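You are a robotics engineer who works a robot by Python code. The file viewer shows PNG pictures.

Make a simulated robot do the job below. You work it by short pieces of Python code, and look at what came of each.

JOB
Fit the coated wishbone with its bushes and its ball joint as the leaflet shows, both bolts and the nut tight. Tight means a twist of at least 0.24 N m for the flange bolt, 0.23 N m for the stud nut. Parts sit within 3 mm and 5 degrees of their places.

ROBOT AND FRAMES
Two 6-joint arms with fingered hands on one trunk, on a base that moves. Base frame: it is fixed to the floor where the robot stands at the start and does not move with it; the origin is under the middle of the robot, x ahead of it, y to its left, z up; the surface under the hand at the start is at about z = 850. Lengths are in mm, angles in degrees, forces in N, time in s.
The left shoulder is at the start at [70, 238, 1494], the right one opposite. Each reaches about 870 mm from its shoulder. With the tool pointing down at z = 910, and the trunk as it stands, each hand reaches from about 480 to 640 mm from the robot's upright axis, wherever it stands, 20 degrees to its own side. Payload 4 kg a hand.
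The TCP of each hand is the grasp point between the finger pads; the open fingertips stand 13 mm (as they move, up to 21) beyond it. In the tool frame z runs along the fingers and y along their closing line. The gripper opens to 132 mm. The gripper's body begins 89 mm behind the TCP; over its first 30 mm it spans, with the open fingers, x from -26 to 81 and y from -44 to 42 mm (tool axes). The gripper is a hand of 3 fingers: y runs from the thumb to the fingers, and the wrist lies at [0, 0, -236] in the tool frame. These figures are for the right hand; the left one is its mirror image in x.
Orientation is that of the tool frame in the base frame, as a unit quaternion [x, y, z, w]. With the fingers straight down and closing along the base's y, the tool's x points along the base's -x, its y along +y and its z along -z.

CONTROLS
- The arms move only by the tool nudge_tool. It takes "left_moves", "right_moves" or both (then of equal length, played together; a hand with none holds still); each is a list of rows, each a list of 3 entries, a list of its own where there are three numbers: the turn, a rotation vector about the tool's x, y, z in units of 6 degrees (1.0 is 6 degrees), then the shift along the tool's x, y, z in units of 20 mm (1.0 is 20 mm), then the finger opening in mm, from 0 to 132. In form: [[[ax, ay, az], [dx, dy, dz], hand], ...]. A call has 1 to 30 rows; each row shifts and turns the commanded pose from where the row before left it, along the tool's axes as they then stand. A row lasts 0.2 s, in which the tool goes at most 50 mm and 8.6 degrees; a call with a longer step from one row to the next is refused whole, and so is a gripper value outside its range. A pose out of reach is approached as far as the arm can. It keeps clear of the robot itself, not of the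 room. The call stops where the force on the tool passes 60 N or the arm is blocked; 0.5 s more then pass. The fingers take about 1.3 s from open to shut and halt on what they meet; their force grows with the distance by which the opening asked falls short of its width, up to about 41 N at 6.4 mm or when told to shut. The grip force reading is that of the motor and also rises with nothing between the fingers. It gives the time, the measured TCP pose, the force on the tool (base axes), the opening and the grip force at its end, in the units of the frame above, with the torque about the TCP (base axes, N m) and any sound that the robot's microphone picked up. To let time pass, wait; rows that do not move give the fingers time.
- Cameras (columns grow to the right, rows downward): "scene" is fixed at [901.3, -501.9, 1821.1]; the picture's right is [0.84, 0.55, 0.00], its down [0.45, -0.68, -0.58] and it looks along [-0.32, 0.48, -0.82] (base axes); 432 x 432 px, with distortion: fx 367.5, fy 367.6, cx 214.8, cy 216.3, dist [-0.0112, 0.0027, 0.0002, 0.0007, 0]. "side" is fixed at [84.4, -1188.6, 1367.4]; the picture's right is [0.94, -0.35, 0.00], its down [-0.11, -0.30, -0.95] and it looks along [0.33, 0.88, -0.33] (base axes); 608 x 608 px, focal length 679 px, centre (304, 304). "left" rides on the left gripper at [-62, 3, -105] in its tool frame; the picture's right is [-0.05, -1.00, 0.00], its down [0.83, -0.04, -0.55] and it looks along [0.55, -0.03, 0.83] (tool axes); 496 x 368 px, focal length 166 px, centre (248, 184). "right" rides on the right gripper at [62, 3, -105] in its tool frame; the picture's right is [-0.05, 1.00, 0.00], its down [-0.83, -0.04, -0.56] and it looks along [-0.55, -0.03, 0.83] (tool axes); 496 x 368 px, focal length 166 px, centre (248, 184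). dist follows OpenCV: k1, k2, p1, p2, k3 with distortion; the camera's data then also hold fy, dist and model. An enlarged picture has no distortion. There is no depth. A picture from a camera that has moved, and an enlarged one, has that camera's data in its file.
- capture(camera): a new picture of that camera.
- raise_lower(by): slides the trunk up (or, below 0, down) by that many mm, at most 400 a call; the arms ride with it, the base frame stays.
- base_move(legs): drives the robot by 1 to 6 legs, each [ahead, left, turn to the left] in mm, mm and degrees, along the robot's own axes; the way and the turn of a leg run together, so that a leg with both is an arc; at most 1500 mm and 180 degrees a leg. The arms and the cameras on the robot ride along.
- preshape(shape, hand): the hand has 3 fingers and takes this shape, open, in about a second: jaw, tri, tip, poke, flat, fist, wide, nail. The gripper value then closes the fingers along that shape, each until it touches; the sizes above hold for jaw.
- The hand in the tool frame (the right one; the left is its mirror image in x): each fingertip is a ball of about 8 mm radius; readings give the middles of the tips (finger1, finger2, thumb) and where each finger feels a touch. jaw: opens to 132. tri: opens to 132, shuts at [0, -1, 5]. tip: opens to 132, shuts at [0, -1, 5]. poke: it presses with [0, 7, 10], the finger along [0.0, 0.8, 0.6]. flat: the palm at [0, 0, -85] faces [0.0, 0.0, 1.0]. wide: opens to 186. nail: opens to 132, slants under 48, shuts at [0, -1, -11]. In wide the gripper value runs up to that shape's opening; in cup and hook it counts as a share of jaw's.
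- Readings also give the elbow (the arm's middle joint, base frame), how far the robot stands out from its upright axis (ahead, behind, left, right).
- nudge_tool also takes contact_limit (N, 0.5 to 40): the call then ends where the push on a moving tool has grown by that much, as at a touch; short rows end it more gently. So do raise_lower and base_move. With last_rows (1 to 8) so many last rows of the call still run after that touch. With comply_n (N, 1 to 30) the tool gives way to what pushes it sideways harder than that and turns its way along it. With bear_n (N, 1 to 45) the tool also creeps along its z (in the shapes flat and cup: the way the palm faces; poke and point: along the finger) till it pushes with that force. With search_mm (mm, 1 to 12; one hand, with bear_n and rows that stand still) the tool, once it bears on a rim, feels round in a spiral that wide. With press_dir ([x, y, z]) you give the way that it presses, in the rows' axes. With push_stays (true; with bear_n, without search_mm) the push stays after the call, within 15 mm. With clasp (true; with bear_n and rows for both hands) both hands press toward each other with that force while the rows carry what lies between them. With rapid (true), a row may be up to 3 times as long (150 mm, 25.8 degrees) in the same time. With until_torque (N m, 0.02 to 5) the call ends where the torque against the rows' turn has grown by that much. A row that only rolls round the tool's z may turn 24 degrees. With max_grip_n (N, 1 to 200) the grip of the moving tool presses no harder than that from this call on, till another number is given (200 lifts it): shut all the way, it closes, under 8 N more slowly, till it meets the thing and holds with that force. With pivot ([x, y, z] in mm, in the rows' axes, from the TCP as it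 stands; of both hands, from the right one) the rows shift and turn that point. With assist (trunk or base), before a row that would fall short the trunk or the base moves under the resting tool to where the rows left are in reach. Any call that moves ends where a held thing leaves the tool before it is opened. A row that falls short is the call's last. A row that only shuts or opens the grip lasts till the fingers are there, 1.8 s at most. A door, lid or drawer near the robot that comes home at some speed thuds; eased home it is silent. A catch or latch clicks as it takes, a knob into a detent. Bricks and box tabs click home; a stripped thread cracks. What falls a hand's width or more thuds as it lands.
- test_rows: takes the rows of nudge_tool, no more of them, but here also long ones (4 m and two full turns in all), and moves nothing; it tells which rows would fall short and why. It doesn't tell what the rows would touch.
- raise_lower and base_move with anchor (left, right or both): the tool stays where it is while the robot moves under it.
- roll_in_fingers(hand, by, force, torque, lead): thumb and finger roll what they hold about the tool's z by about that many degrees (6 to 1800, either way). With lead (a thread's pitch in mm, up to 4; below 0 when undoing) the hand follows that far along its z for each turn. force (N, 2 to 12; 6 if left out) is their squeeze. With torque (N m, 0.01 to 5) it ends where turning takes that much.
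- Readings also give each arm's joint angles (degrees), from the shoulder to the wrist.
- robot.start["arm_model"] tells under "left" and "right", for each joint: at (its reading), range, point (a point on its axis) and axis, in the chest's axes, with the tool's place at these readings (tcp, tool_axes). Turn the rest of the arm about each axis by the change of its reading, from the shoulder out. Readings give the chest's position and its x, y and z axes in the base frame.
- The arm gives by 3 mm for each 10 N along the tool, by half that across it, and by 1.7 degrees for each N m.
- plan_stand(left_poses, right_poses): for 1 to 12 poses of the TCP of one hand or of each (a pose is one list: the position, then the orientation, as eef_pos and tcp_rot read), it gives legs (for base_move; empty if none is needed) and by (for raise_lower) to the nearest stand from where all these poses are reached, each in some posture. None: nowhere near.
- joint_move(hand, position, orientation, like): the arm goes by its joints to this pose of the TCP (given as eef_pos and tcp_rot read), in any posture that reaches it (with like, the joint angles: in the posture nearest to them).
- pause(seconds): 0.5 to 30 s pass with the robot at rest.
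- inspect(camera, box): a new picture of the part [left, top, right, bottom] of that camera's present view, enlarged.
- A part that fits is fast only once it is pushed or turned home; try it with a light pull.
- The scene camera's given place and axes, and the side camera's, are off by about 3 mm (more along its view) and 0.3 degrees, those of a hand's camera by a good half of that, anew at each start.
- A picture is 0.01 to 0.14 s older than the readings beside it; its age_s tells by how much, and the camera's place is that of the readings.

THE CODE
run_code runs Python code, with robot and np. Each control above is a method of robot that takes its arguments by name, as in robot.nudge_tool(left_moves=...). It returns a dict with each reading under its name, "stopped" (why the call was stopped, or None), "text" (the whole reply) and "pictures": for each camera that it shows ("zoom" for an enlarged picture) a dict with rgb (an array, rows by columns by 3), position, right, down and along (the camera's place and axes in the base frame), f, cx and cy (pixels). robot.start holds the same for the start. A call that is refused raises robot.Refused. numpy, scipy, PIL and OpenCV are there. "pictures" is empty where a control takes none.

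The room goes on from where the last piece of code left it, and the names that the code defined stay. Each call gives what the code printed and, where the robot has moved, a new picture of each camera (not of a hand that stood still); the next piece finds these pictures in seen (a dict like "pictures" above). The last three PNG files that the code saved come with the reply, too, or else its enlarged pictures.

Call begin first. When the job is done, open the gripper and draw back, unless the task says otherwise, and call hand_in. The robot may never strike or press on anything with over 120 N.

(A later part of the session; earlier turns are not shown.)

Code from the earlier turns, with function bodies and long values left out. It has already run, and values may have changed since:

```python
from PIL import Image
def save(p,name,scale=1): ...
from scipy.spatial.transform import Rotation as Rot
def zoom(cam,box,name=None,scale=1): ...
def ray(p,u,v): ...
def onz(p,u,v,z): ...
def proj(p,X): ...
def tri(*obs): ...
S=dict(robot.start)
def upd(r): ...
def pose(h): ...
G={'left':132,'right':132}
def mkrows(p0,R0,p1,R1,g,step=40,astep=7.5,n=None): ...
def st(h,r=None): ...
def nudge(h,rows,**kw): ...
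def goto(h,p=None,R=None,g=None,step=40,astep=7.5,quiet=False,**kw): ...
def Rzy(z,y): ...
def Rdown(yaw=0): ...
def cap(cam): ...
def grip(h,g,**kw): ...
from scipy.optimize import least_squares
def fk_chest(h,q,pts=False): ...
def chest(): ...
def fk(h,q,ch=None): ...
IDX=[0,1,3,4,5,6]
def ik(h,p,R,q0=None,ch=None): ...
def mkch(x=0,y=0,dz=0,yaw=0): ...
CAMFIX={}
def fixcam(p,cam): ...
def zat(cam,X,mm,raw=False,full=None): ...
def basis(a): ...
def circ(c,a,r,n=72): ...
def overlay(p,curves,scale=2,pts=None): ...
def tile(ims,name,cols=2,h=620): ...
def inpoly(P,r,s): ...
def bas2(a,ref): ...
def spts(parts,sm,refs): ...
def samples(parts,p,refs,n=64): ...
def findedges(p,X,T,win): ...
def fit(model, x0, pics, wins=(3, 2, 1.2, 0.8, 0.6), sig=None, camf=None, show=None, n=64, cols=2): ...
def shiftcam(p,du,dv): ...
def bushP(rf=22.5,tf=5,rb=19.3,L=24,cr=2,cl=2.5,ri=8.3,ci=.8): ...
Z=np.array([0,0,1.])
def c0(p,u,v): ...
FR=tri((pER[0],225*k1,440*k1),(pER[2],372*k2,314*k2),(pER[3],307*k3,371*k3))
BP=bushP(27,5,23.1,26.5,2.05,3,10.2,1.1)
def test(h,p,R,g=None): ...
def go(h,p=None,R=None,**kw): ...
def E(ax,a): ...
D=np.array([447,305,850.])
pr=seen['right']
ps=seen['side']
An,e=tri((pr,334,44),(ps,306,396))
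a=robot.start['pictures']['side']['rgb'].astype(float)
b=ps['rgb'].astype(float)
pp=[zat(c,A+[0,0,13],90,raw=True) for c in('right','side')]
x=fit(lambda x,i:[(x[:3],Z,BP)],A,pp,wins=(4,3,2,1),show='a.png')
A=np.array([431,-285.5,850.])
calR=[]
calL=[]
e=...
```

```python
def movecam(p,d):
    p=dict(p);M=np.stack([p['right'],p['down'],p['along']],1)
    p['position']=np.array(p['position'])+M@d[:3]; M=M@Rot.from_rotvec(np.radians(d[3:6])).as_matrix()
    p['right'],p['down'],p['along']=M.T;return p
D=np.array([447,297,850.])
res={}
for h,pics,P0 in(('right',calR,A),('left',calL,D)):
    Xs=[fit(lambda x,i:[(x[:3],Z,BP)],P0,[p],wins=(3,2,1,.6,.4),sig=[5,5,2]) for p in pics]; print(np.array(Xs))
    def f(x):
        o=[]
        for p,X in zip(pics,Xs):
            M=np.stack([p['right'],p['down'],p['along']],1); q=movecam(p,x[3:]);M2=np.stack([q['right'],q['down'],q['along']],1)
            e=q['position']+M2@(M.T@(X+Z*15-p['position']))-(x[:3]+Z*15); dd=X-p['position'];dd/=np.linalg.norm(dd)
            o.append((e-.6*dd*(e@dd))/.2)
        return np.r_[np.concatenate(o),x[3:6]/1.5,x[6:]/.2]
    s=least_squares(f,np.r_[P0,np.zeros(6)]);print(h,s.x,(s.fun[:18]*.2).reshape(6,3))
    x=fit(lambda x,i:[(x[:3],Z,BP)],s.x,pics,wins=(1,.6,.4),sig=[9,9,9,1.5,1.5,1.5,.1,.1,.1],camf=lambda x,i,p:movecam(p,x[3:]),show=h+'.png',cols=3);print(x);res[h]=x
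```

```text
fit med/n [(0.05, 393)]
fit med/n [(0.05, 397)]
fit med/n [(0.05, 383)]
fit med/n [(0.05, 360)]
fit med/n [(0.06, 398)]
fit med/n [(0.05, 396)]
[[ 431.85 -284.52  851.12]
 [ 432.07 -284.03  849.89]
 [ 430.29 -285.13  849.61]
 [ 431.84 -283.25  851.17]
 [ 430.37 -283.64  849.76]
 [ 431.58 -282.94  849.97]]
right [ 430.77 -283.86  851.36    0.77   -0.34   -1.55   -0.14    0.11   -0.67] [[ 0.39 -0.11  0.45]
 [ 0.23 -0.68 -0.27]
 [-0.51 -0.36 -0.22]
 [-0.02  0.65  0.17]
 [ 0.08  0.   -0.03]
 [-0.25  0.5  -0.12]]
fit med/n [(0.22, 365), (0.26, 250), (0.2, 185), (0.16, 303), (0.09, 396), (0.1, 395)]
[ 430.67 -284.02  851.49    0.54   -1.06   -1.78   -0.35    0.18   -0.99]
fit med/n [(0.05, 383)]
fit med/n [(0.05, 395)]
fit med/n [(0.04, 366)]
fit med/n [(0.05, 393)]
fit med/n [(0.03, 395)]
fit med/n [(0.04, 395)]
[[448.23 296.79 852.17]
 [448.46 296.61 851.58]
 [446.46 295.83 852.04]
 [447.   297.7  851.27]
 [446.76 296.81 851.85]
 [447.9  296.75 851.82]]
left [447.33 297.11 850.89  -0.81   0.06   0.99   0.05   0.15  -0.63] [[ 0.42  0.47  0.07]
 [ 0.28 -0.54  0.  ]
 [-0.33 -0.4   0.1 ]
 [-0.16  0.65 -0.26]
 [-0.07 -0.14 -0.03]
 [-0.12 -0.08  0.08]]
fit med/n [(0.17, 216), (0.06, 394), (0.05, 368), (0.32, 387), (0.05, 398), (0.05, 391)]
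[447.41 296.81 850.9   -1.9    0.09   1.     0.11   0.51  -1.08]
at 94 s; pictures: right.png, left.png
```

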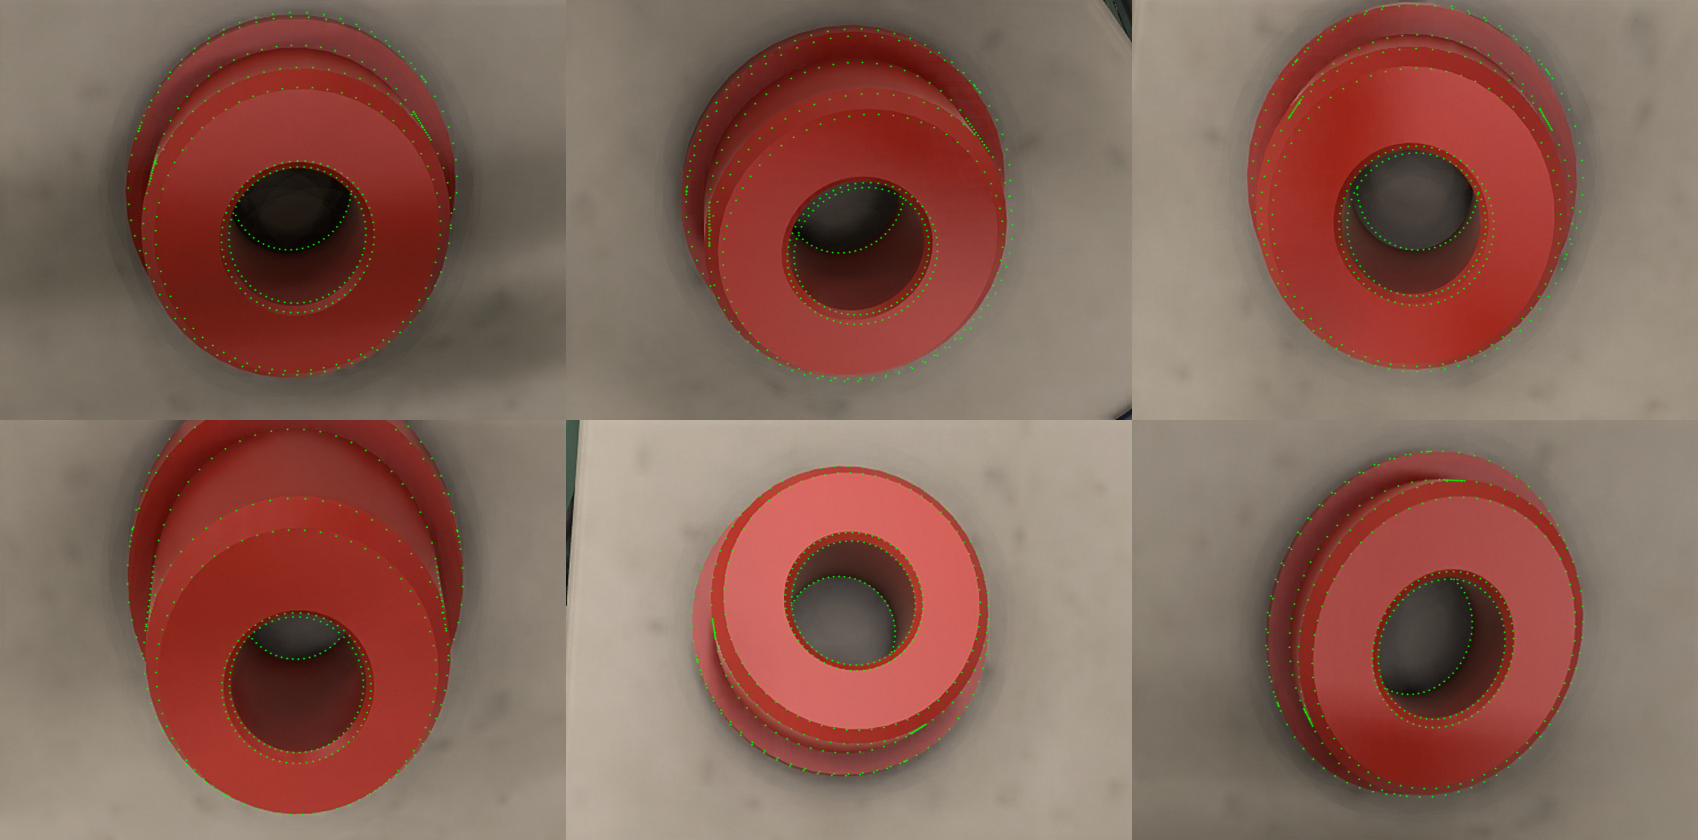

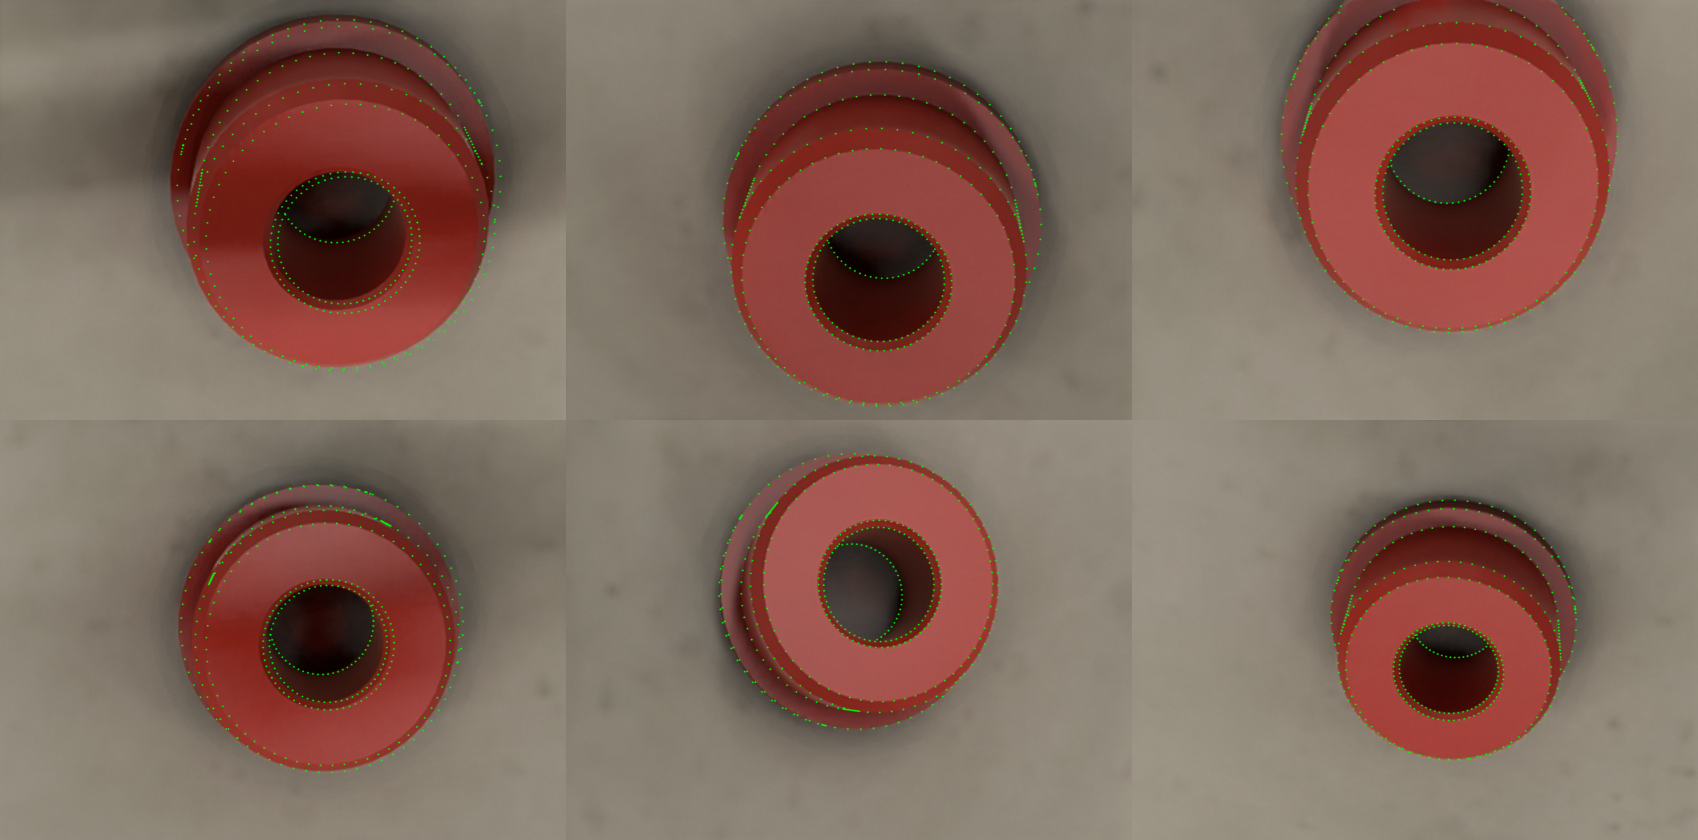

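```python
CAMFIX['right']=np.array([0.77,-0.34,-1.55,-0.14,0.11,-0.5]);CAMFIX['left']=np.array([-0.81,0.06,0.99,0.05,0.15,-0.5])
BP=bushP(27,5,23.0,26.5,2.0,3,10.1,1.1)
U=np.array([np.cos(np.radians(10)),np.sin(np.radians(10)),0]);V=np.cross(Z,U)
O=FR[0]+117*V;print(O)
SG={'right':1,'left':-1}
def Rins(h,a,d=None):
    d=V*SG[h] if d is None else d
    u=np.cross(d*SG[h],Z)
    return Rzy(d*np.cos(np.radians(a))-Z*np.sin(np.radians(a)),u)
def bestik(h,p,R,ch,seeds=None):
    out=[]
    s=SG[h]
    for q0 in seeds or [[10,15,0,80,a,b,c] for a in(-90,0,90) for b in(-70,) for c in(-100,0,100)]:
        q,e,m=ik(h,p,R,q0,ch)
        if e<.5 and not any(np.abs(q-o[0]).max()<2 for o in out): out.append((q,m))
    return out
for dist in(450,550):
  for dz in(0,-150):
    b=O-dist*U;ch=mkch(b[0],b[1],dz,10);print('dist',dist,'dz',dz)
    for n,p,R in[('outer',O-140*V,Rins('right',28)),('inner',O+50*V,Rins('right',28)),('recv',O+Z*90,Rins('right',20)),('give+',O+Z*90,Rins('right',8)*E('z',90)),('give-',O+Z*90,Rins('right',8)*E('z',-90))]:
        print('  ',n,[(q[IDX].round(0).astype(int).tolist(),int(m),int(fk('right',q,ch)[2][3][2])) for q,m in bestik('right',p,R,ch)])
```

```text
[435.07  -7.53 878.51]
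dist 450 dz 0
   outer []
   inner [([28, -7, 18, 66, -65, -37], 15, 1227), ([28, -7, 19, -114, 65, 143], 15, 1226)]
   recv [([12, -2, 58, 70, -82, -19], 21, 1187), ([12, -2, 58, -110, 82, 161], 10, 1187)]
   give+ [([20, 0, 36, -97, 85, -124], 22, 1202), ([20, 0, 36, 83, -85, 56], 22, 1202)]
   give- [([20, 0, 36, -97, 85, 56], 22, 1202), ([20, 0, 36, 83, -85, -124], 22, 1202)]
dist 450 dz -150
   outer [([7, 15, 78, 77, -91, -5], 24, 1041)]
   inner [([7, -11, 80, 51, -87, -2], 11, 1035)]
   recv [([6, -3, 93, -112, 93, -172], 0, 1029), ([6, -3, 93, 68, -93, 8], 20, 1029)]
   give+ [([6, -1, 84, -99, 90, -90], 22, 1029), ([6, -1, 84, 81, -90, 90], 22, 1029)]
   give- [([6, -1, 84, 81, -90, -90], 22, 1029), ([6, -1, 84, -99, 90, 90], 22, 1029)]
dist 550 dz 0
   outer []
   inner []
   recv []
   give+ []
   give- []
dist 550 dz -150
   outer [([30, 11, 46, 71, -91, -15], 24, 1087)]
   inner [([29, -8, 49, 56, -80, -8], 14, 1081)]
   recv [([25, -2, 67, 68, -90, 2], 21, 1067)]
   give+ [([27, 0, 56, -98, 89, -97], 22, 1072), ([27, 0, 55, 82, -89, 83], 22, 1072)]
   give- [([27, 0, 56, 82, -89, -97], 22, 1072), ([27, 0, 56, -98, 89, 83], 22, 1072)]
at 94 s; pictures: none, as the robot has not moved
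```

```python
def base(): 
    b=S['robot x, y, heading'];return np.array([b[0],b[1],0.]),b[2]
def baseto(xy,hd=10,**kw):
    b,h0=base();d=E('z',-h0).apply(np.array([xy[0],xy[1],0.])-b)
    legs=[]
    if np.linalg.norm(d)>2: legs.append([float(d[0]),float(d[1]),0.])
    if abs(hd-h0)>.7: legs.append([0.,0.,float(hd-h0)])
    if legs: upd(robot.base_move(legs=legs,**kw))
    print('base',S['robot x, y, heading'],S['stopped'],S['chest position'])
go('left',[520,290,1010],Rdown(0));go('right',[520,-290,1010],Rdown(0))
baseto(O-520*U)
go('left',O+50*U+300*V+Z*90,Rdown(10));go('right',O+50*U-300*V+Z*90,Rdown(10))
r=upd(robot.raise_lower(by=-130,anchor='both'));print(r['text'])
```

```text
left t 94.7 p [ 519.8  291.1 1010.2] z [ 0.  0. -1.] y [-0.  1.  0.] F [-0.4, 0.0, -0.4] T [0.0, 0.0, 0.01] gap 131.9 gf 0.0 stop None
   err [-0.2  1.1  0.2] 0.2
right t 95.8 p [ 520.8 -291.  1009.1] z [-0. -0. -1.] y [-0.  1. -0.] F [-0.3, 0.2, 0.5] T [-0.01, 0.0, -0.02] gap 131.0 gf 0.1 stop None
   err [ 0.8 -1.  -0.9] 0.28
base [-76.8, -99.5, 10.2] None [-76.8, -97.7, 1493.5]
left t 99.8 p [433.3 296.  964.8] z [ 0.  0. -1.] y [-0.17  0.98  0.  ] F [0.6, 0.2, 0.3] T [-0.02, -0.03, -0.01] gap 131.9 gf 0.1 stop None
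   err [ 1.08 -0.6  -3.71] 0.13
right t 101.3 p [ 537.5 -292.7  966.4] z [-0.  0. -1.] y [-0.17  0.98  0.  ] F [0.5, 0.0, -0.4] T [-0.04, 0.0, -0.01] gap 131.0 gf 0.0 stop None
   err [ 1.09  1.59 -2.11] 0.29
clock: 103.8
left_eef_pos: [434.2, 295.1, 967.1]
left_tcp_rot: [-0.087, 0.996, 0.0, 0.0]
left_ft_force: [-0.2, 1.3, 0.5]
left_ft_torque: [-0.03, 0.03, 0.0]
left_finger_gap: 131.9
left_grip_force: 0.1
left_shape: jaw
left_fingertips: [[-11.3, 74.3, 4.8], [12.5, 73.7, 4.9], [0.3, -75.0, 4.2]]
left_joint angles: [32.8, 8.5, 0.0, 79.0, 7.7, -111.5, 88.1]
left_elbow: [132.8, 227.4, 1114.4]
right_eef_pos: [537.3, -294.2, 966.8]
right_tcp_rot: [-0.086, 0.996, 0.002, 0.0]
right_ft_force: [-0.5, 0.1, 0.4]
right_ft_torque: [-0.01, -0.04, -0.01]
right_finger_gap: 131.0
right_grip_force: 0.1
right_shape: jaw
right_fingertips: [[12.0, 74.0, 5.6], [-12.2, 73.8, 5.7], [-0.7, -75.8, 3.9]]
right_joint angles: [32.4, 9.0, 0.0, 79.5, 8.4, -111.9, -91.5]
right_elbow: [231.5, -333.9, 1111.4]
trunk travel left (down, up): [-810.0, 130.0]
robot x, y, heading: [-76.8, -99.5, 10.2]
stands out: [662.0, 262.0, 381.0, 387.0]
chest position: [-73.5, -96.9, 1366.0]
chest axes: [[0.9844, 0.1758, -0.0032], [-0.1758, 0.9844, 0.0], [0.0032, 0.0006, 1.0]]
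at 104 s; pictures: scene, right, left, side
```

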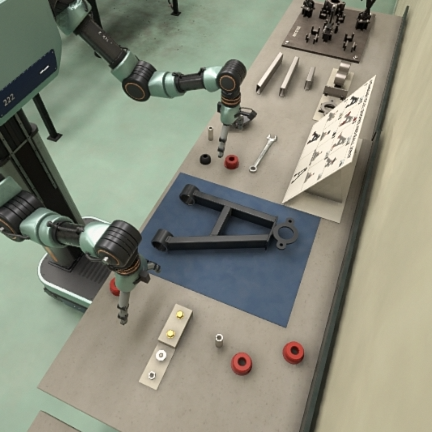

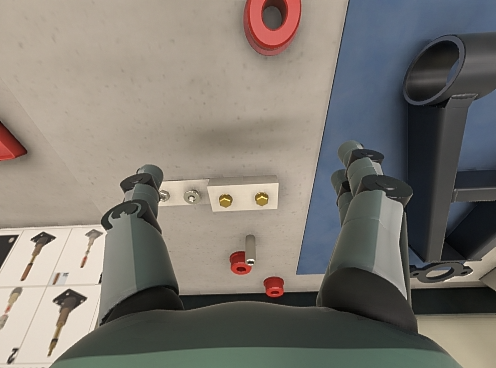

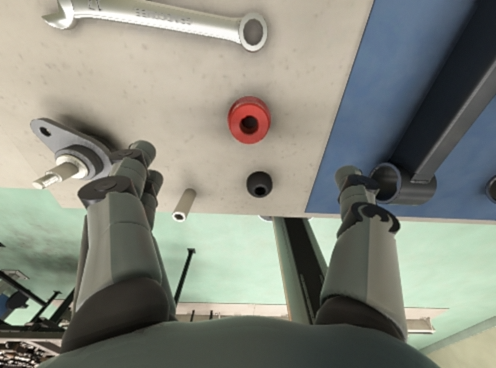

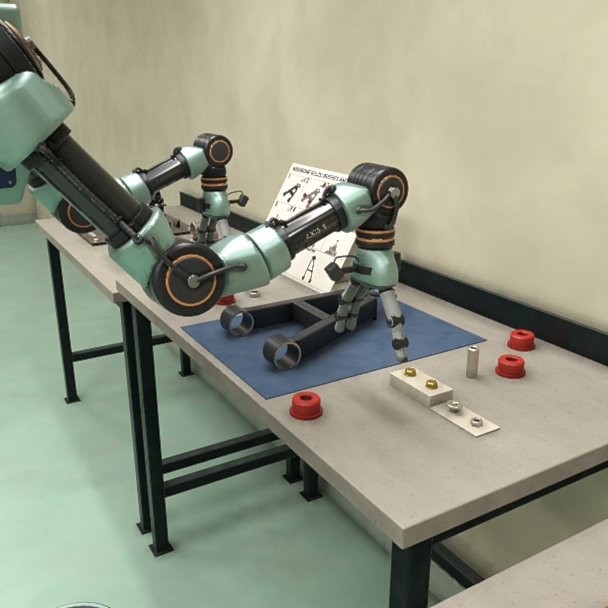

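```python
def fine(h,p,R,tol=.5,it=3,quiet=False,**kw):
    p=np.array(p,float)
    r=go(h,p,R,quiet=True,**kw)
    for i in range(it):
        p1,R1=pose(h)
        if r['stopped'] or (np.linalg.norm(p1-p)<tol and np.degrees((R1.inv()*R).magnitude())<.4): break
        kw2={k:v for k,v in kw.items() if k in('contact_limit',)}
        r=goto(h,p,R,quiet=True,**kw2)
    if not quiet:
        st(h); p1,R1=pose(h); print('   err',p1-p,round(np.degrees((R1.inv()*R).magnitude()),2))
    return r
def touchinfo(h):
    print([l for l in S['text'].split('\n') if l.startswith(h) and any(k in l for k in('touch','fingertips','feel'))],[l for l in S['text'].split('\n') if 'sound' in l or 'heard' in l])
def findbush(cam,X,show='a.png'):
    p=zat(cam,np.array(X)+Z*13,90)
    im=p['rgb'].astype(float); m=(im[...,0]>1.45*im[...,1])&(im[...,0]>50)
    print('red px',m.sum())
    X=fit(lambda x,i:[(x[:3],Z,BP)],X,[p],wins=(4,3,2,1,.6,.4),sig=[5,5,1],show=show);print(X);return X
Rg=Rdown(10)
fine('left',[447.3,297,925],Rg,g=70)
D=findbush('left',[447.3,297,850.9])
```

```text
left t 107.1 p [446.8 298.2 922.8] z [ 0. -0. -1.] y [-0.17  0.98 -0.  ] F [0.3, 0.3, -0.2] T [-0.02, 0.0, 0.0] gap 70.1 gf 0.0 stop None
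   err [-0.5  1.2 -2.2] 0.12
red px 65178
fit med/n [(0.07, 383)]
[448.06 296.27 852.32]
at 107 s; pictures: scene, left, side, a.png
```

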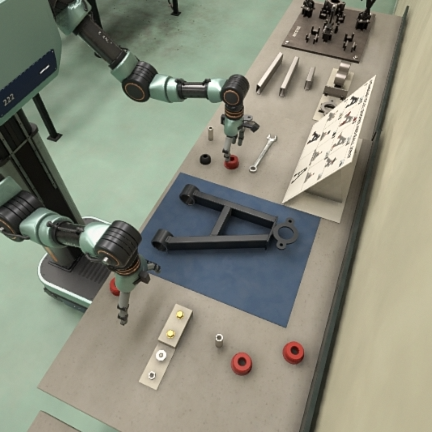

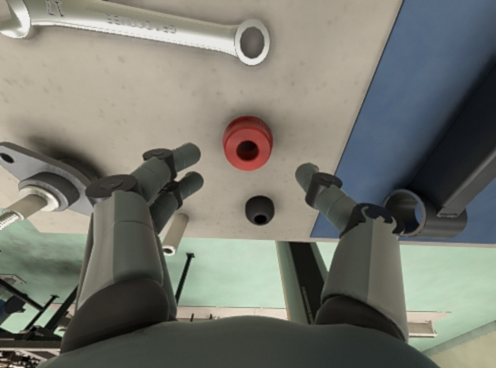

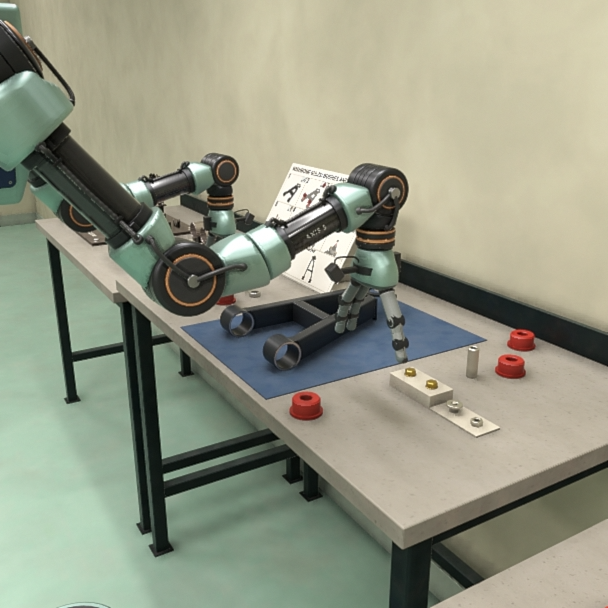

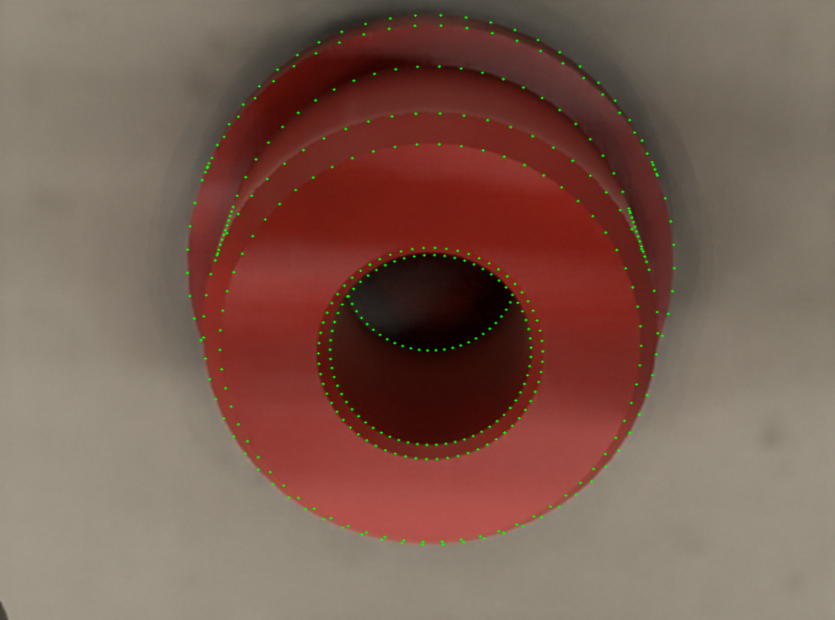

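```python
def dmove(h,d,n=1,hold=0,g=None,**kw):
    p0,R0=pose(h);g=G[h] if g is None else g
    rows=mkrows(p0,R0,p0+np.array(d,float),R0,g,n=n)+[[[0,0,0],[0,0,0],float(g)]]*hold
    return nudge(h,rows,**kw)
def pause(s=.5): return upd(robot.pause(seconds=s))
for d in [(0,0,0),(0,0,2),(0,0,2),(0,0,-1),(0,0,-1),(0,0,-1),(1,0,0),(1,0,0),(-1,0,0),(-1,0,0),(0,1,0),(0,1,0),(0,-1,0),(0,-1,0),(0,0,10),(0,0,-10)]:
    p0=pose('left')[0];t0=S['clock'];dmove('left',d);p1=pose('left')[0];t1=S['clock'];pause();p2=pose('left')[0]
    print(d,p1-p0,p2-p0,p2,round(t1-t0,1))
```

```text
(0, 0, 0) [0. 0. 0.] [0.1 0.  0. ] [446.9 298.2 922.8] 0.3
(0, 0, 2) [-0.3  0.1  1.3] [-0.3  0.3  1.4] [446.6 298.5 924.2] 0.5
(0, 0, 2) [ 0.1 -0.5  2.5] [ 0.2 -0.5  2.6] [446.8 298.  926.8] 0.5
(0, 0, -1) [ 0.7 -1.  -1.6] [ 0.8 -1.  -1.5] [447.6 297.  925.3] 0.4
(0, 0, -1) [-0.6  1.2 -0.5] [-0.4  1.1 -0.3] [447.2 298.1 925. ] 0.5
(0, 0, -1) [-0.1 -2.3 -1.4] [ 0.2 -2.5 -1.4] [447.4 295.6 923.6] 0.5
(1, 0, 0) [0.7 0.7 0. ] [0.8 0.6 0.1] [448.2 296.2 923.7] 0.4
(1, 0, 0) [ 0.3  0.5 -0.8] [ 0.4  0.4 -0.6] [448.6 296.6 923.1] 0.5
(-1, 0, 0) [ 0.3 -0.2  1.6] [ 0.1 -0.1  1.3] [448.7 296.5 924.4] 0.5
(-1, 0, 0) [-0.8 -1.1  0. ] [-0.9 -1.2 -0.1] [447.8 295.3 924.3] 0.5
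(0, 1, 0) [ 0.1  3.3 -1.3] [ 0.2  3.4 -1.2] [448.  298.7 923.1] 0.5
(0, 1, 0) [-1.6  0.8  1.1] [-1.8  0.8  0.9] [446.2 299.5 924. ] 0.5
(0, -1, 0) [ 0.1  0.  -0.1] [ 0.4 -0.2 -0.1] [446.6 299.3 923.9] 0.3
(0, -1, 0) [-0.1 -1.1 -0.4] [ 0.1 -1.1 -0.3] [446.7 298.2 923.6] 0.7
(0, 0, 10) [ 0.6 -1.3 10.8] [ 0.7 -1.1 10.7] [447.4 297.1 934.3] 0.6
(0, 0, -10) [  1.8   0.7 -10.4] [  1.8   0.5 -10.1] [449.2 297.6 924.2] 0.5
at 123 s; pictures: scene, side
```

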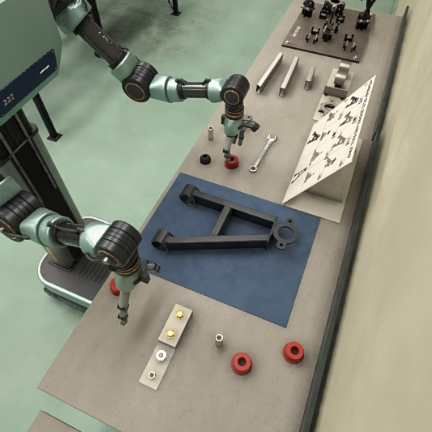

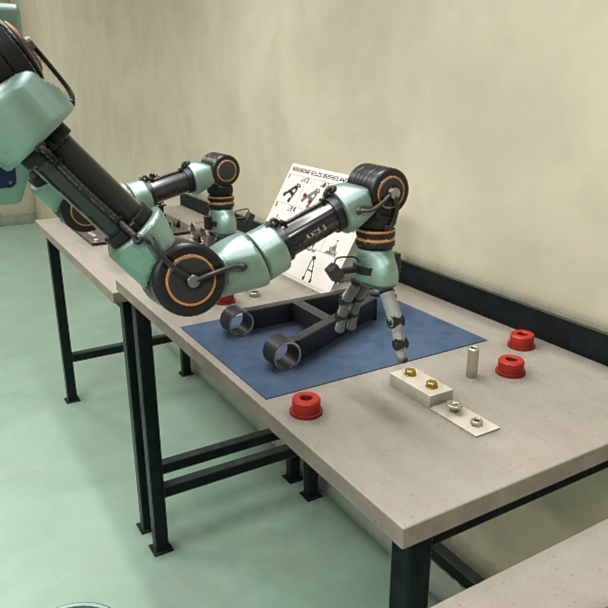

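```python
CMD={h:pose(h) for h in('left','right')}
CMD['left']=(np.array([447.4,297.4,923.8]),pose('left')[1])
def sync(h=None):
    for k in([h] if h else ['left','right']): CMD[k]=pose(k)
def blend(h,k=.25):
    p,R=CMD[h];pm,Rm=pose(h);e=pm-p;er=(Rm*R.inv()).as_rotvec()
    if np.linalg.norm(e)>4 or np.degrees(np.linalg.norm(er))>1.2: CMD[h]=(pm,Rm)
    else: CMD[h]=(p+k*e,Rot.from_rotvec(er*k)*R)
def short(): return [l for l in S['text'].split('\n') if 'out of reach' in l or 'short' in l]
def goto(h,p=None,R=None,g=None,step=40,astep=7.5,quiet=False,free=True,hold=0,**kw):
    p0,R0=CMD[h]
    p=p0 if p is None else np.array(p,float); R=R0 if R is None else R
    g=G[h] if g is None else g
    rows=mkrows(p0,R0,p,R,g,step,astep)+[[[0,0,0],[0,0,0],float(g)]]*hold
    for i in range(0,len(rows),30):
        r=nudge(h,rows[i:i+30],**kw)
        if r['stopped']: break
    CMD[h]=(p,R)
    if r['stopped'] or short(): sync(h)
    elif free: blend(h)
    if short(): print(short())
    if not quiet:
        st(h); p1,R1=pose(h); print('   err',p1-p,round(np.degrees((R1.inv()*R).magnitude()),2))
    return r
def go(h,p=None,R=None,**kw):
    p0,R0=CMD[h]; p=p0 if p is None else np.array(p,float); R=R0 if R is None else R
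    ok,t=test(h,p,R)
    if not ok: raise Exception(t)
    r=goto(h,p,R,**kw)
    if r['stopped'] and not ('contact_limit' in kw): raise Exception(r['stopped'])
    return r
def fine(h,p,R=None,tol=.8,it=6,quiet=False,**kw):
    p=np.array(p,float);R=CMD[h][1] if R is None else R
    r=go(h,p,R,quiet=True,**kw)
    for i in range(it):
        p1,R1=pose(h)
        if r['stopped'] or (np.linalg.norm(p1-p)<tol and np.degrees((R1.inv()*R).magnitude())<.5): break
        r=goto(h,p,R,quiet=True)
    if not quiet:
        st(h); p1,R1=pose(h); print('   err',p1-p,round(np.degrees((R1.inv()*R).magnitude()),2),'tries',i)
    return r
def rel(h,d,**kw): return go(h,CMD[h][0]+np.array(d,float),**kw)
D=np.array([447.7,296.7,851])
fine('left',D+Z*23-1.2*V,Rg,step=15,contact_limit=6)
r=grip('left',0,max_grip_n=12);print(r['text'])
```

```text
left t 125.9 p [447.7 295.2 873.9] z [ 0.  0. -1.] y [-0.17  0.98  0.  ] F [0.8, -0.9, 0.5] T [0.0, 0.0, -0.01] gap 70.1 gf 0.1 stop None
   err [-0.21 -0.32 -0.1 ] 0.02 tries 1
clock: 127.6
left_eef_pos: [447.8, 295.1, 873.8]
left_tcp_rot: [-0.087, 0.996, 0.0, 0.0]
left_ft_force: [0.4, 0.3, 0.2]
left_mean force: [0.01, 0.19, 0.02]
left_ft_torque: [-0.03, -0.02, -0.01]
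left_finger_gap: 38.6
left_grip_force: 11.8
left_shape: jaw
left_fingertips: [[-11.8, 27.2, 5.4], [11.8, 27.6, 5.3], [0.0, -28.0, 4.1]]
left_touch: [[-9.7, 21.6, 5.0], [9.8, 23.0, 4.9], [0.7, -20.7, 4.1]]
left_joint angles: [33.0, 6.7, 0.0, 61.7, 5.7, -94.6, 86.7]
left_elbow: [136.5, 217.8, 1114.2]
right_eef_pos: [537.1, -295.3, 966.1]
right_tcp_rot: [-0.086, 0.996, 0.002, 0.0]
right_ft_force: [-0.4, 0.5, -0.4]
right_mean force: [-0.15, -0.07, -0.1]
right_ft_torque: [0.0, 0.0, 0.01]
right_finger_gap: 131.0
right_grip_force: 0.2
right_shape: jaw
right_fingertips: [[12.0, 74.0, 5.6], [-12.2, 73.8, 5.7], [-0.7, -75.8, 3.9]]
right_joint angles: [32.4, 9.1, 0.0, 79.4, 8.4, -111.8, -91.5]
right_elbow: [231.5, -333.9, 1111.4]
left joints allow a turn about the tool's z of: [260.0, -80.0]
trunk travel left (down, up): [-810.0, 130.0]
robot x, y, heading: [-76.8, -99.5, 10.2]
stands out: [676.0, 262.0, 359.0, 387.0]
chest position: [-73.4, -96.9, 1366.0]
chest axes: [[0.9844, 0.1758, -0.0032], [-0.1758, 0.9844, 0.0], [0.0032, 0.0006, 1.0]]
at 128 s; pictures: scene, left, side
```

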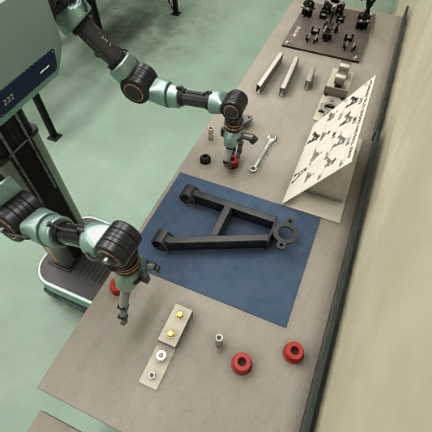

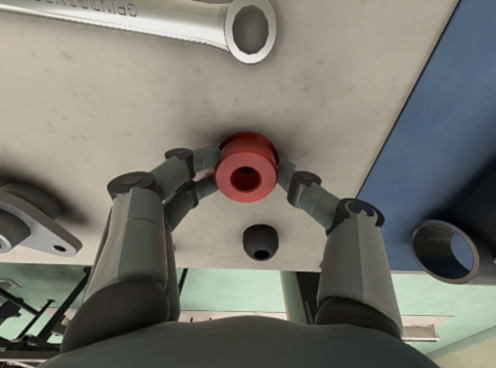

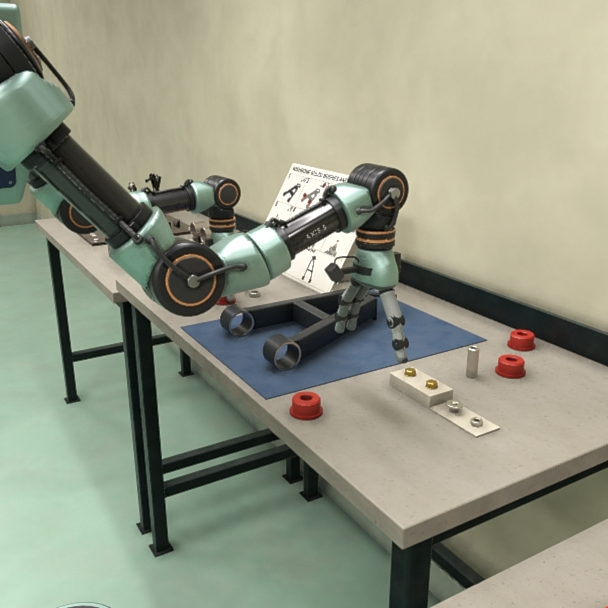

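```python
rel('left',[0,0,50],step=15)
def axfrom(a0,x):
    a,u,v=basis(a0);b=a+u*x[0]+v*x[1];return b/np.linalg.norm(b)
def fitpart(pics,c0,a0,P,wins=(3,2,1,.6,.4),show='a.png',sig=(4,4,4,.1,.1)):
    x=fit(lambda x,i:[(x[:3],axfrom(a0,x[3:]),P)],np.r_[c0,0,0],pics,wins=wins,sig=sig,show=show)
    return x[:3],axfrom(a0,x[3:])
HELD={}
def inhand(h,c,a,P=None,L=26.5,show='a.png',mm=95,**kw):
    P=P or BP
    p,R=pose(h);cw=p+R.apply(c);aw=R.apply(a)
    z=zat(h,cw+aw*L/2,mm)
    cw,aw=fitpart([z],cw,aw,P,show=show,**kw)
    # tool frame from the camera's own reported pose
    c=R.inv().apply(cw-p);a=R.inv().apply(aw);HELD[h]=(c,a);print('in hand',c,a.round(3),'tilt',round(np.degrees(np.arccos(abs(a[2]))),1));return c,a
pause()
inhand('left',[0,1.2,23],[0,0,-1])
Hh=O+Z*100-10*U
Rgl=Rins('left',10)*E('z',90);print(Rgl.as_matrix())
go('left',O+Z*110+200*V,Rins('left',50)*E('z',90))
go('right',O+Z*110-220*V,Rins('right',50),g=80)
print(S['left_joint angles'],S['right_joint angles'])
```

```text
left t 128.9 p [448.  294.8 923.1] z [ 0. -0. -1.] y [-0.17  0.98 -0.  ] F [1.1, -0.5, -0.7] T [0.02, -0.02, -0.02] gap 39.2 gf 8.5 stop None
   err [ 0.14 -0.64 -0.88] 0.16
fit med/n [(0.08, 363)]
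in hand [ 2.05 -0.   21.  ] [-0. -0. -1.] tilt 0.1
[[ 0.98  0.03  0.17]
 [ 0.17 -0.17 -0.97]
 [-0.    0.98 -0.17]]
left t 134.7 p [400.9 188.5 988.3] z [ 0.12 -0.63 -0.76] y [ 0.14 -0.75  0.65] F [-0.6, 0.7, 0.2] T [-0.04, 0.02, 0.03] gap 38.9 gf 8.5 stop None
   err [ 0.56 -0.94 -0.21] 0.31
Traceback (most recent call last):
  File "code23", line 21, in <module>
    go('right',O+Z*110-220*V,Rins('right',50),g=80)
    ~~^^^^^^^^^^^^^^^^^^^^^^^^^^^^^^^^^^^^^^^^^^^^^
  File "code22", line 29, in go
    if not ok: raise Exception(t)
               ^^^^^^^^^^^^^^^^^^
Exception: right hand would fall short: row 3, 4, 5, 7 (row 3: joint 5 at its end (1 is at the shoulder); short by 5.0 mm and 4.0 degrees; another posture of the arm reaches the last pose; with assist the robot looks for a place from which the rows are in reach)
at 135 s; pictures: scene, left, side, a.png
```

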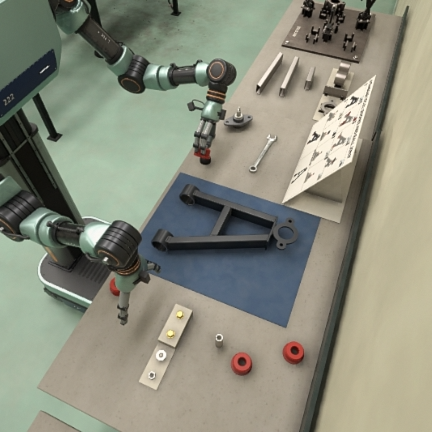

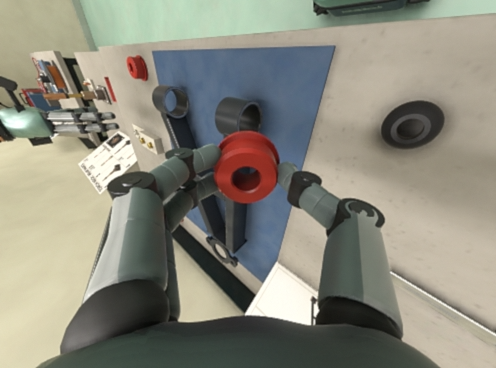

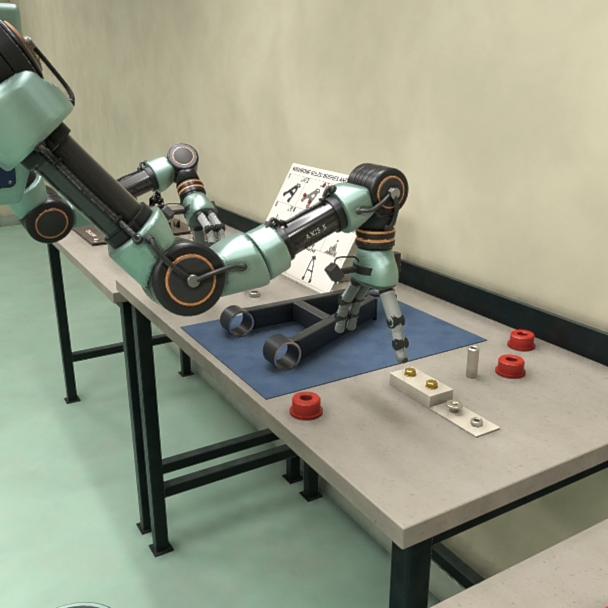

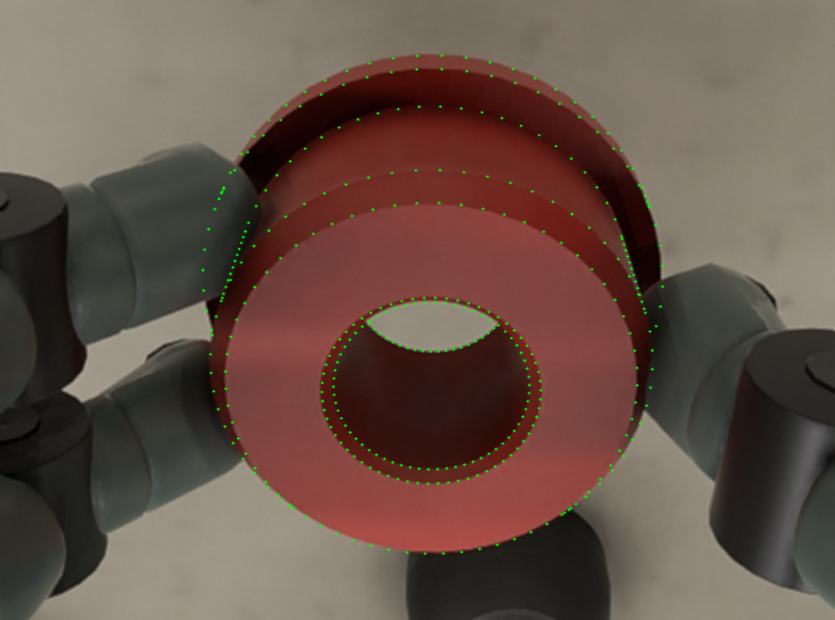

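```python
go('right',O+Z*80-280*V+30*U,Rins('right',50)*E('z',-45),g=80)
go('right',O+Z*100-200*V,Rins('right',20))
go('left',Hh+25*V,Rgl)
print(S['left_joint angles'],S['right_joint angles'])
def held(h):
    p,R=pose(h);c,a=HELD[h];return p+R.apply(c),R.apply(a)
def recvpose(h,c,a,tilt=28,s=6.3):
    # c: middle of the flange's outer face, a: toward the nose
    u=np.cross(a*SG[h],Z);u/=np.linalg.norm(u);up=np.cross(u,a*SG[h])
    R=Rzy(a*np.cos(np.radians(tilt))-up*np.sin(np.radians(tilt)),u)
    return c+a*s-R.apply([0,1.0,4.6]),R
c,a=held('left');print(c,a)
pr_,Rr=recvpose('right',c,a);print(pr_,Rr.as_matrix())
go('right',pr_-a*50,Rr)
```

```text
right t 136.7 p [ 513.3 -277.8  958.5] z [-0.12  0.63 -0.77] y [0.6  0.66 0.45] F [-1.5, 0.4, -0.3] T [0.04, -0.01, 0.02] gap 77.6 gf 0.0 stop None
   err [ 0.06  0.26 -0.01] 0.32
right t 138.7 p [ 470.6 -204.6  979. ] z [-0.16  0.93 -0.34] y [0.98 0.17 0.  ] F [0.0, 0.4, 0.6] T [0.02, -0.02, 0.0] gap 77.6 gf 0.0 stop None
   err [ 0.8  -0.11  0.49] 0.08
left t 140.8 p [423.6  13.5 977.7] z [ 0.18 -0.97 -0.18] y [ 0.03 -0.17  0.98] F [0.4, 0.8, -0.4] T [0.02, 0.02, 0.0] gap 38.9 gf 8.3 stop None
   err [ 2.71 -1.86 -0.81] 0.32
[18.1, 2.2, 0.0, 68.5, 81.9, -89.9, -93.8] [22.8, 22.1, 0.0, 62.7, 89.7, -98.4, -6.3]
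[429.3   -6.48 973.99] [-0.18  0.97  0.18]
[427.99  -4.87 976.51] [[-0.06  0.98 -0.17]
 [ 0.3   0.18  0.94]
 [ 0.95 -0.   -0.31]]
right t 142.2 p [434.4 -52.  967.1] z [-0.17  0.94 -0.31] y [ 0.98  0.18 -0.  ] F [-0.1, -0.3, -0.4] T [-0.01, -0.01, 0.03] gap 77.6 gf 0.1 stop None
   err [-2.44  1.28 -0.59] 0.24
at 142 s; pictures: scene, right, left, side
```

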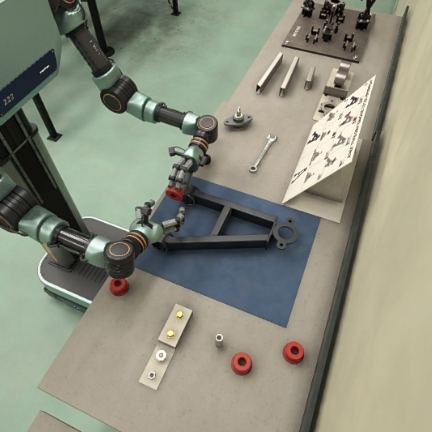

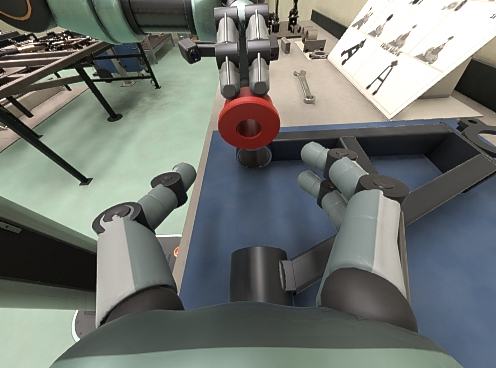

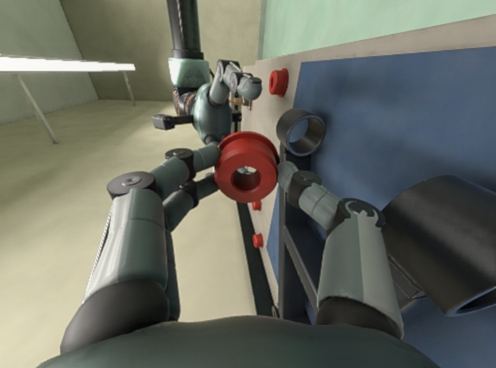

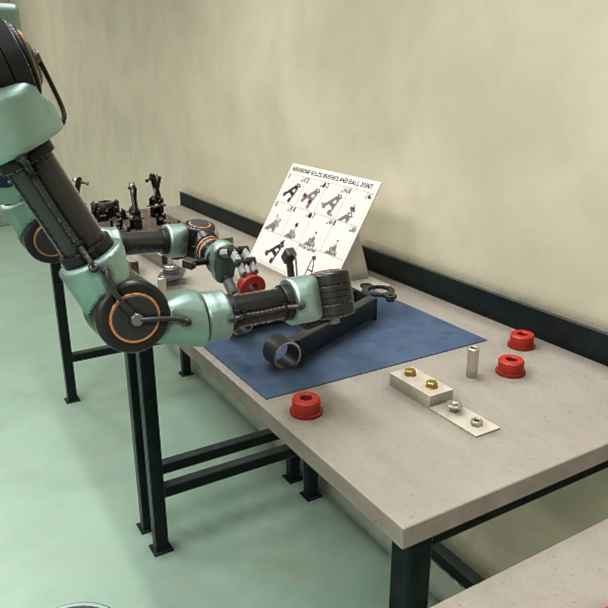

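```python
rel('left',45*U,quiet=True);rel('right',45*U,quiet=True)
pause()
c,a=held('left');print(c,a)
z=zat('right',c+a*8,90)
c2,a2=fitpart([z],c,a,BP,show='a.png');print(c2,a2)
pr_,Rr=recvpose('right',c2,a)
fine('right',pr_,Rr,step=15,contact_limit=4)
pause()
z=zat('right',c2+a*8,110)
c3,a3=fitpart([z],c2,a,BP,show='b.png');print(c3,a3,held('left'))
def tipsw(h):
    p,R=pose(h);return p+R.apply(S[h+'_fingertips'])
def cyl(X,c,a):
    s=(X-c)@a;return np.stack([s,np.linalg.norm(X-c-np.outer(s,a),axis=1)],1)
print(cyl(tipsw('right'),c3,a))
```

```text
[471.5    2.92 973.99] [-0.18  0.97  0.18]
fit med/n [(0.06, 183)]
[472.46   1.55 975.5 ] [-0.18  0.97  0.18]
right t 150.4 p [470.4   2.7 978. ] z [-0.17  0.94 -0.31] y [ 0.98  0.18 -0.  ] F [-0.1, -0.3, -0.2] T [0.01, -0.01, 0.03] gap 77.8 gf 0.1 stop None
   err [-0.75 -0.47 -0.02] 0.2 tries 5
fit med/n [(0.07, 198)]
[473.82   2.8  975.77] [-0.19  0.96  0.19] (array([471.4 ,   3.02, 973.89]), array([-0.18,  0.97,  0.18]))
[[11.16 44.86]
 [-1.18 46.1 ]
 [ 4.94 52.89]]
at 151 s; pictures: scene, right, left, side, a.png, b.png
```

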